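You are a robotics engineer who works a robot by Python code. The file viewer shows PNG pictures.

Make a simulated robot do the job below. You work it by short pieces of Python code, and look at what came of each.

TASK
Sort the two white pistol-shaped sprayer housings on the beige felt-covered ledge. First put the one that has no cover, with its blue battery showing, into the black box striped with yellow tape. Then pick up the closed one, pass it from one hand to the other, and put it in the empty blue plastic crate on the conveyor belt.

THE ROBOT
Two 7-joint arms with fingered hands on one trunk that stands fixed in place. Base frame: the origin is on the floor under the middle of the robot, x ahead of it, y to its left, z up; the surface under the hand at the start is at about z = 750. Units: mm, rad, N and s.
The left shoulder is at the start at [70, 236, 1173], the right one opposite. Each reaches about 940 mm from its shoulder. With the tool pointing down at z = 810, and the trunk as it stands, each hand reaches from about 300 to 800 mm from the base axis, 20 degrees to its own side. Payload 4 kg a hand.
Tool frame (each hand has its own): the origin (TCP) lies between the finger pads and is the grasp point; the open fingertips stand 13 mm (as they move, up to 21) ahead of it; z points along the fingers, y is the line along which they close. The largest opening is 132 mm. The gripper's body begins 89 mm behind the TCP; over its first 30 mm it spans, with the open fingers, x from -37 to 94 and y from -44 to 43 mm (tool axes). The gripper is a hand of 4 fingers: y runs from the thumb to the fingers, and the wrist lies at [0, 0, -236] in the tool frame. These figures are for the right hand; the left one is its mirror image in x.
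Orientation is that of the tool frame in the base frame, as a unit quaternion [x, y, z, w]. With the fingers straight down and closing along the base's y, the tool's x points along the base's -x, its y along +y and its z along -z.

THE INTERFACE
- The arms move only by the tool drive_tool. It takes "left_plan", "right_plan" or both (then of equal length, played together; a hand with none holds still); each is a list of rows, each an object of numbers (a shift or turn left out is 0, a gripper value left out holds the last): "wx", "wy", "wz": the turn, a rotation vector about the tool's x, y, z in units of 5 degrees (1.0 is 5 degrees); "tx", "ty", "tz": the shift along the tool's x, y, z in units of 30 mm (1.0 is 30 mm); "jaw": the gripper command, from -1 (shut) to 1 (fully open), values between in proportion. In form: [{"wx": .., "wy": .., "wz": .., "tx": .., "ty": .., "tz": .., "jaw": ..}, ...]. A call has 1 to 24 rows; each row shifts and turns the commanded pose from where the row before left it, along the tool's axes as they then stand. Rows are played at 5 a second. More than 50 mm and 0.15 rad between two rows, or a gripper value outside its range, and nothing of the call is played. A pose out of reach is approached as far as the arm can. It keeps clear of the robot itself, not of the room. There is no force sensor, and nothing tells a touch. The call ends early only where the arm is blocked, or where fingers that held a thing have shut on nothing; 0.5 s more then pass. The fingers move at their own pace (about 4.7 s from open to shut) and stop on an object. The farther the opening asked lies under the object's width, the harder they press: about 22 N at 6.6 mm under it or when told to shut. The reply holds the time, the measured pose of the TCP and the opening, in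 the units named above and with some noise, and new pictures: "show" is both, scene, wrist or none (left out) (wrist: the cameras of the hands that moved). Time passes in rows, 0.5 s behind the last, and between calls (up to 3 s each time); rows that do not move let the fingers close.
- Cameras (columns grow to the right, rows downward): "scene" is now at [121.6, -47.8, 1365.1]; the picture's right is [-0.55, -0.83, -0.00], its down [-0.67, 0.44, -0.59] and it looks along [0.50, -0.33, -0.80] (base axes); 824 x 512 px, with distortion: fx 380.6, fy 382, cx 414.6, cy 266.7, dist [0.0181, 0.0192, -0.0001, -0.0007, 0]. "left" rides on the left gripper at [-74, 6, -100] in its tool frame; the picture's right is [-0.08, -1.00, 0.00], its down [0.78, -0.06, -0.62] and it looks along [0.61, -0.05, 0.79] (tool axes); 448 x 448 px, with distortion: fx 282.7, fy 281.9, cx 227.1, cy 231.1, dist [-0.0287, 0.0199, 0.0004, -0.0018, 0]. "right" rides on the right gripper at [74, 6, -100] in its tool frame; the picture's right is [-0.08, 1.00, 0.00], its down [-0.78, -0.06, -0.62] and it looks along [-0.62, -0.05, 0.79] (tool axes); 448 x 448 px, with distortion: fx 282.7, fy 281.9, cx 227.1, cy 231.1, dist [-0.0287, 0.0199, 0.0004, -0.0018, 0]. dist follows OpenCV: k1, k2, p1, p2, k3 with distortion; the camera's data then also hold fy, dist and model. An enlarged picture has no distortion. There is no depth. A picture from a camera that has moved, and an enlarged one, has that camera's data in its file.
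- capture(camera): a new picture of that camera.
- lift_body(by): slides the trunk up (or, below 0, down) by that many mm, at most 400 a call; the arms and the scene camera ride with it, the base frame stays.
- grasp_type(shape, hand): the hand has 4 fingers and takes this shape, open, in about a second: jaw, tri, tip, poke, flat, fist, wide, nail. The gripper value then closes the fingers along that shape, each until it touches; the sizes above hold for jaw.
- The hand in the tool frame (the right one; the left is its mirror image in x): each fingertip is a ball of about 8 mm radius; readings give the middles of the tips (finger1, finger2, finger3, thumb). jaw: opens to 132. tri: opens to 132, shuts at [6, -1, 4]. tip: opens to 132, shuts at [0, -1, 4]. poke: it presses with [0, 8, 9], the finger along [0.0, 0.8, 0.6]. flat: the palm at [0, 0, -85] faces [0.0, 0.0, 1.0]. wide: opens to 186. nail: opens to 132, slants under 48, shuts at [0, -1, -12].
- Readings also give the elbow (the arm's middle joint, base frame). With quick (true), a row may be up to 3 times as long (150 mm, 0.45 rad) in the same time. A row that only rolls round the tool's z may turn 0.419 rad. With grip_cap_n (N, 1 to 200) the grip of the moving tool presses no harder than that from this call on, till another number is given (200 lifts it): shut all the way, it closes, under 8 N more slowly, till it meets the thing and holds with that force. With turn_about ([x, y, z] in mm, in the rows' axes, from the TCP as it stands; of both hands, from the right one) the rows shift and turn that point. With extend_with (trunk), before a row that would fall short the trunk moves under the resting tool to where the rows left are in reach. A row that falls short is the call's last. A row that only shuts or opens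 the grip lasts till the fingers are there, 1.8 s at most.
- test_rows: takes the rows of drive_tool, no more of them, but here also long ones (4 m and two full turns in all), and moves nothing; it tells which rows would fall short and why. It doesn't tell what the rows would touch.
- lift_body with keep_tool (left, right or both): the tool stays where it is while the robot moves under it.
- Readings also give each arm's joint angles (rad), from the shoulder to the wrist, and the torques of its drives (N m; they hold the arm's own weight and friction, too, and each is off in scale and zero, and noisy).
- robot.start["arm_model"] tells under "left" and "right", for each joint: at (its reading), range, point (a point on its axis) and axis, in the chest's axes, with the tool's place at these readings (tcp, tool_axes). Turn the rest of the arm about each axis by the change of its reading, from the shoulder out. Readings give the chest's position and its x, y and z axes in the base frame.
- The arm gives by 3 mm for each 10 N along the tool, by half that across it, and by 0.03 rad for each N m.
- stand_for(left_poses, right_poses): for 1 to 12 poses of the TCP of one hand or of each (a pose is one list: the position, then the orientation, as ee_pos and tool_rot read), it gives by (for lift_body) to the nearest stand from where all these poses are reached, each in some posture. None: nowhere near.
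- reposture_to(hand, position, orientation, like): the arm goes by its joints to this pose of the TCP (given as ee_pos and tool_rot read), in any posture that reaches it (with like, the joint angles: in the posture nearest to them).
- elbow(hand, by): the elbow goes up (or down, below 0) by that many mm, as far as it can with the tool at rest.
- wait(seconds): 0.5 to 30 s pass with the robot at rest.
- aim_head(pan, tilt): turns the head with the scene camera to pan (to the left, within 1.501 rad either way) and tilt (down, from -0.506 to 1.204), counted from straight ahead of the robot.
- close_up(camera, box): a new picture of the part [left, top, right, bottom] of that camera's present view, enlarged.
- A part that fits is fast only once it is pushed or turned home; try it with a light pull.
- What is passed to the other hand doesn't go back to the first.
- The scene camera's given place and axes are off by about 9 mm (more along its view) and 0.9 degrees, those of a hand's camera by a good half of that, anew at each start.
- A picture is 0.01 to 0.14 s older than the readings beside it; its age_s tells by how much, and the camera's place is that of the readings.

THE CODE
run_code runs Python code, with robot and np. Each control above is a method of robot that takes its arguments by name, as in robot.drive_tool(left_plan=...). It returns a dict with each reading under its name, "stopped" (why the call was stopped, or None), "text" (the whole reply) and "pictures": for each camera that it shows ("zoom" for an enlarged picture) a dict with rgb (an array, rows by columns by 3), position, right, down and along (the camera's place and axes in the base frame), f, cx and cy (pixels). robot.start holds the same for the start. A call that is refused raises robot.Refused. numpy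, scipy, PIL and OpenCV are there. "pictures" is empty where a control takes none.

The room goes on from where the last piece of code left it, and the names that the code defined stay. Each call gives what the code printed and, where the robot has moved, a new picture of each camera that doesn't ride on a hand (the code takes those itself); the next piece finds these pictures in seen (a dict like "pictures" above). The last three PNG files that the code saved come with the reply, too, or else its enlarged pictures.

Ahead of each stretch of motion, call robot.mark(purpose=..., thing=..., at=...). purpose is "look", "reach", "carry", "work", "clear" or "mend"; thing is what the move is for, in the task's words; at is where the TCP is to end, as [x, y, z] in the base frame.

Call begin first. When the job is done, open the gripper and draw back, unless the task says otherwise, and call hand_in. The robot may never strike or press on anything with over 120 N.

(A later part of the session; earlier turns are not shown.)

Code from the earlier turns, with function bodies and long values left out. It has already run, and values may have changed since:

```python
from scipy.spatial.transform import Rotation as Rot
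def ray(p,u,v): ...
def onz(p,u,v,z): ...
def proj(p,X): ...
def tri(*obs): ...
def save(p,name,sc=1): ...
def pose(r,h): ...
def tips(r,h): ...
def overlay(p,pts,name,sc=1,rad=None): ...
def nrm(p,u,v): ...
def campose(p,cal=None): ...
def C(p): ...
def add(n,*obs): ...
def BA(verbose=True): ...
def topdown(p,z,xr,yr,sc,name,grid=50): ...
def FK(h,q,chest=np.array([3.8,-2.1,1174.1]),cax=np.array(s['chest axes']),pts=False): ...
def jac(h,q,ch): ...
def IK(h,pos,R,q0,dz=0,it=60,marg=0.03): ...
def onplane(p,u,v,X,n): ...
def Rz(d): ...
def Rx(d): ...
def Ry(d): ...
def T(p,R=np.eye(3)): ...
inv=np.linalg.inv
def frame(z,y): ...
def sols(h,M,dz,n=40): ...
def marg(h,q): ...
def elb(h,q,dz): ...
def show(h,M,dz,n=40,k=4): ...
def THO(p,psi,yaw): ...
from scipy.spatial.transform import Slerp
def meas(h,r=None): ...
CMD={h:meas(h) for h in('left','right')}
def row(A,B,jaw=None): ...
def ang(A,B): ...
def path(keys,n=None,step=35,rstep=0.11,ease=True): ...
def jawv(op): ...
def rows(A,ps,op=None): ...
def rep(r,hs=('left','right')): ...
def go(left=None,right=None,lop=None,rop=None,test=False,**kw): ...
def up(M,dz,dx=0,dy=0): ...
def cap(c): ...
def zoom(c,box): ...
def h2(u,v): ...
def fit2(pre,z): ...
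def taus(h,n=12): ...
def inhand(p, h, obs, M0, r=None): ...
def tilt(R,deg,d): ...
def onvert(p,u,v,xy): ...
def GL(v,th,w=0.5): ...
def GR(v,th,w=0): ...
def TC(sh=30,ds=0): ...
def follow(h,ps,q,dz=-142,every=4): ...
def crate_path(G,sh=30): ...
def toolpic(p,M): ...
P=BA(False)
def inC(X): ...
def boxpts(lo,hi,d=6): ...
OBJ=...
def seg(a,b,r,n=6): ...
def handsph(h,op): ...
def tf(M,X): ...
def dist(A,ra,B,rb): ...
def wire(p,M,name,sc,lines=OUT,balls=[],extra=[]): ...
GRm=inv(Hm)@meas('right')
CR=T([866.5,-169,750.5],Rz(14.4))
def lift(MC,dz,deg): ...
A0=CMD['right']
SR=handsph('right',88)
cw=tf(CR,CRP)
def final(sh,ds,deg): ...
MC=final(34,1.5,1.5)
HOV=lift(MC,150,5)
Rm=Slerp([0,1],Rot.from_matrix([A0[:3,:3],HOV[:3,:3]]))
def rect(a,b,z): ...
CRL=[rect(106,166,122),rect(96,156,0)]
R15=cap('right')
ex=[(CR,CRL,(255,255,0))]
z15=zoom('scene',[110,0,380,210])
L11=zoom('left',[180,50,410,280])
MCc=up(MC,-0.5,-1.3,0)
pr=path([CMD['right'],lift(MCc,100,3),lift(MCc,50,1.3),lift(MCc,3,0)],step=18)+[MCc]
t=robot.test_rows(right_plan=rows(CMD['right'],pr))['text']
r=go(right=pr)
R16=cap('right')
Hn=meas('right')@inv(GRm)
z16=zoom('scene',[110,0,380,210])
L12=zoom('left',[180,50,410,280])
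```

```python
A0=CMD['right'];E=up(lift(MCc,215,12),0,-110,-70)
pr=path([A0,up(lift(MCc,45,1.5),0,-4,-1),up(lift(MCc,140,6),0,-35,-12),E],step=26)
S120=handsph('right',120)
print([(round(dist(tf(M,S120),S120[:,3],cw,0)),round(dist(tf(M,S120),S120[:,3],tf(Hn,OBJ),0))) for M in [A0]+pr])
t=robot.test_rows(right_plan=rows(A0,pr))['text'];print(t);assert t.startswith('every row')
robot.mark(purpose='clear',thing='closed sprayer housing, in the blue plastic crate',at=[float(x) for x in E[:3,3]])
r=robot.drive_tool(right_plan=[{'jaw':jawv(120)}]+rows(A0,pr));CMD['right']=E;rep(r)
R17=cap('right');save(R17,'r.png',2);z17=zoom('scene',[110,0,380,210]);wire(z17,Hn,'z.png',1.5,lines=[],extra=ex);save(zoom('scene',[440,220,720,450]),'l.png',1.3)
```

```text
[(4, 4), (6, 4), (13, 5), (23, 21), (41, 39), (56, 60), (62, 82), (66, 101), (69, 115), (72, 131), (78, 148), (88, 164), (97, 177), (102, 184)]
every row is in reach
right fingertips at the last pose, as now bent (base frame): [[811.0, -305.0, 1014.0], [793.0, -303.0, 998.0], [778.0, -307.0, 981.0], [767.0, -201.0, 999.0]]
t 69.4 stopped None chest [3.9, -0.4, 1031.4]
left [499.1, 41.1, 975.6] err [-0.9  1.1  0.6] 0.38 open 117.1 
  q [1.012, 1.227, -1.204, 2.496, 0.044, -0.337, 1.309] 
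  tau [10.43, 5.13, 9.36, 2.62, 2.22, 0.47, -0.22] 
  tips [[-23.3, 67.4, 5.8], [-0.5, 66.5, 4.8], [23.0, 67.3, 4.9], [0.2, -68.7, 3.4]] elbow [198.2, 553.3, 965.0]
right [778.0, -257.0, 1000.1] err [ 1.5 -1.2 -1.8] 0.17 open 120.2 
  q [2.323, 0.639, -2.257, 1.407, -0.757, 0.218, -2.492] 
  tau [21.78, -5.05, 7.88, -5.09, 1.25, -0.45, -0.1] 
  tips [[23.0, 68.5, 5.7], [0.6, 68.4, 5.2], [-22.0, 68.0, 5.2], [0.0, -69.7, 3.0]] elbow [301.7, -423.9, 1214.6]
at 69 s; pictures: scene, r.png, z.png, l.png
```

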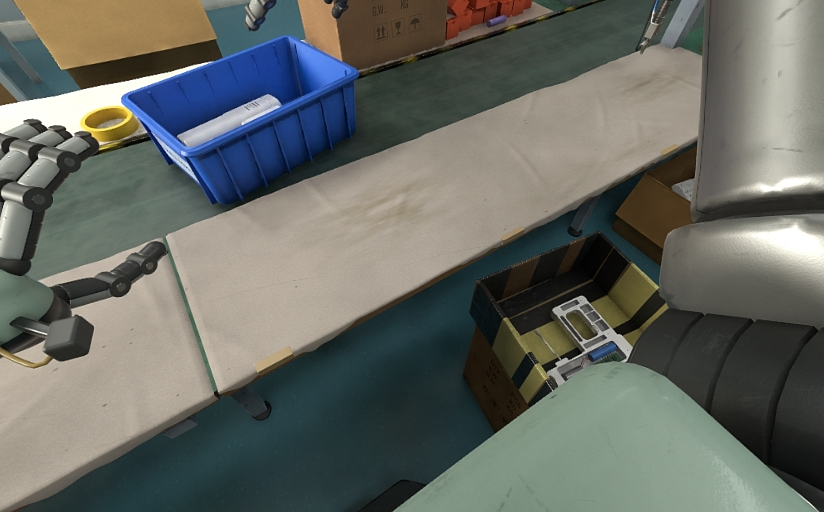

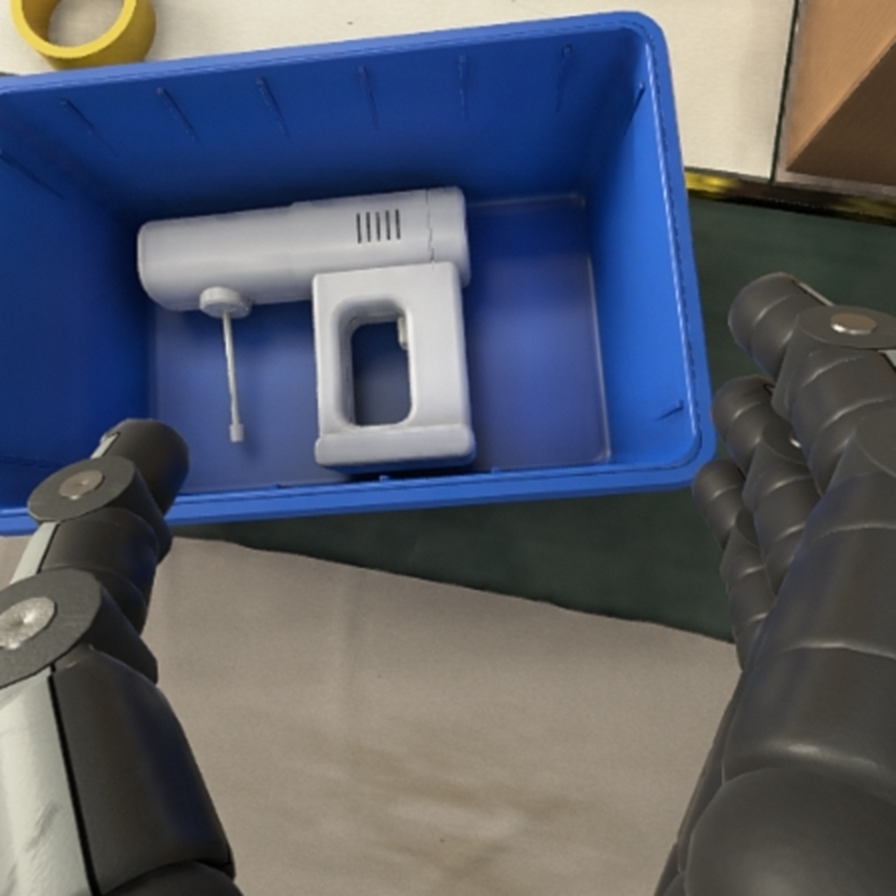

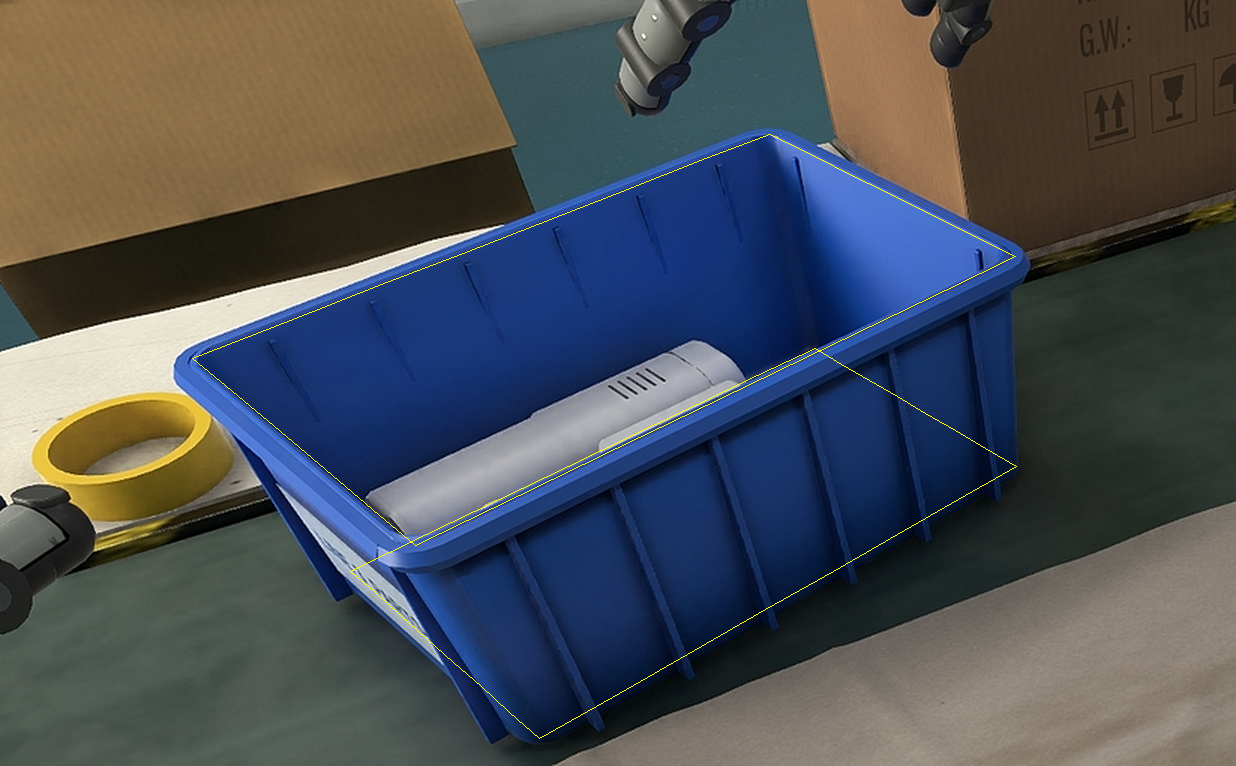

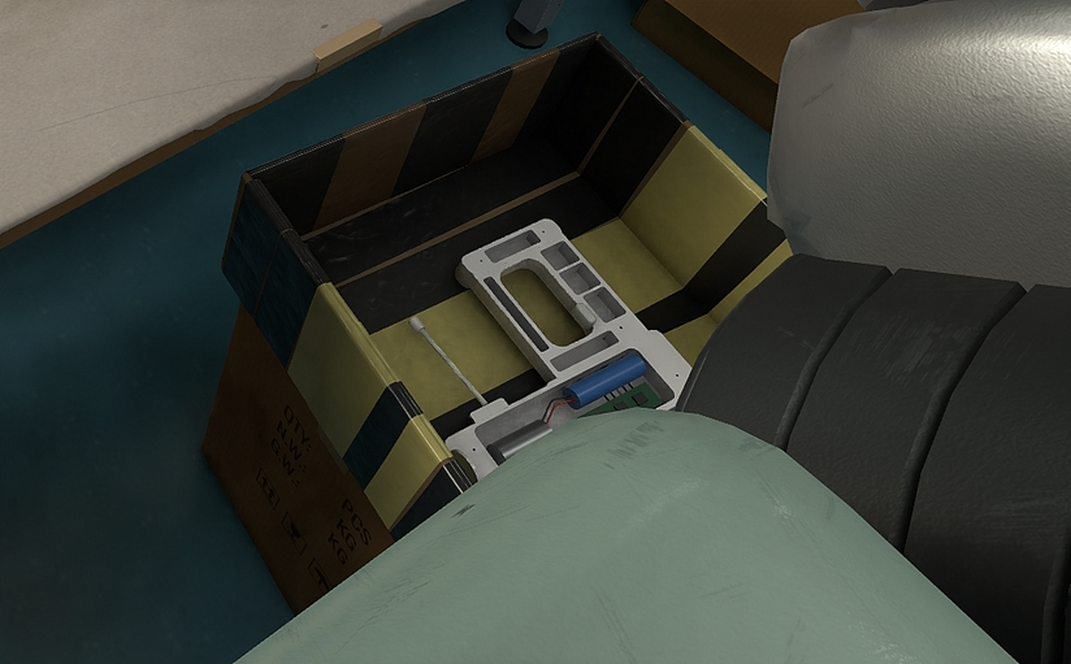

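Request:
hand_in()

```text
Handed in.
```

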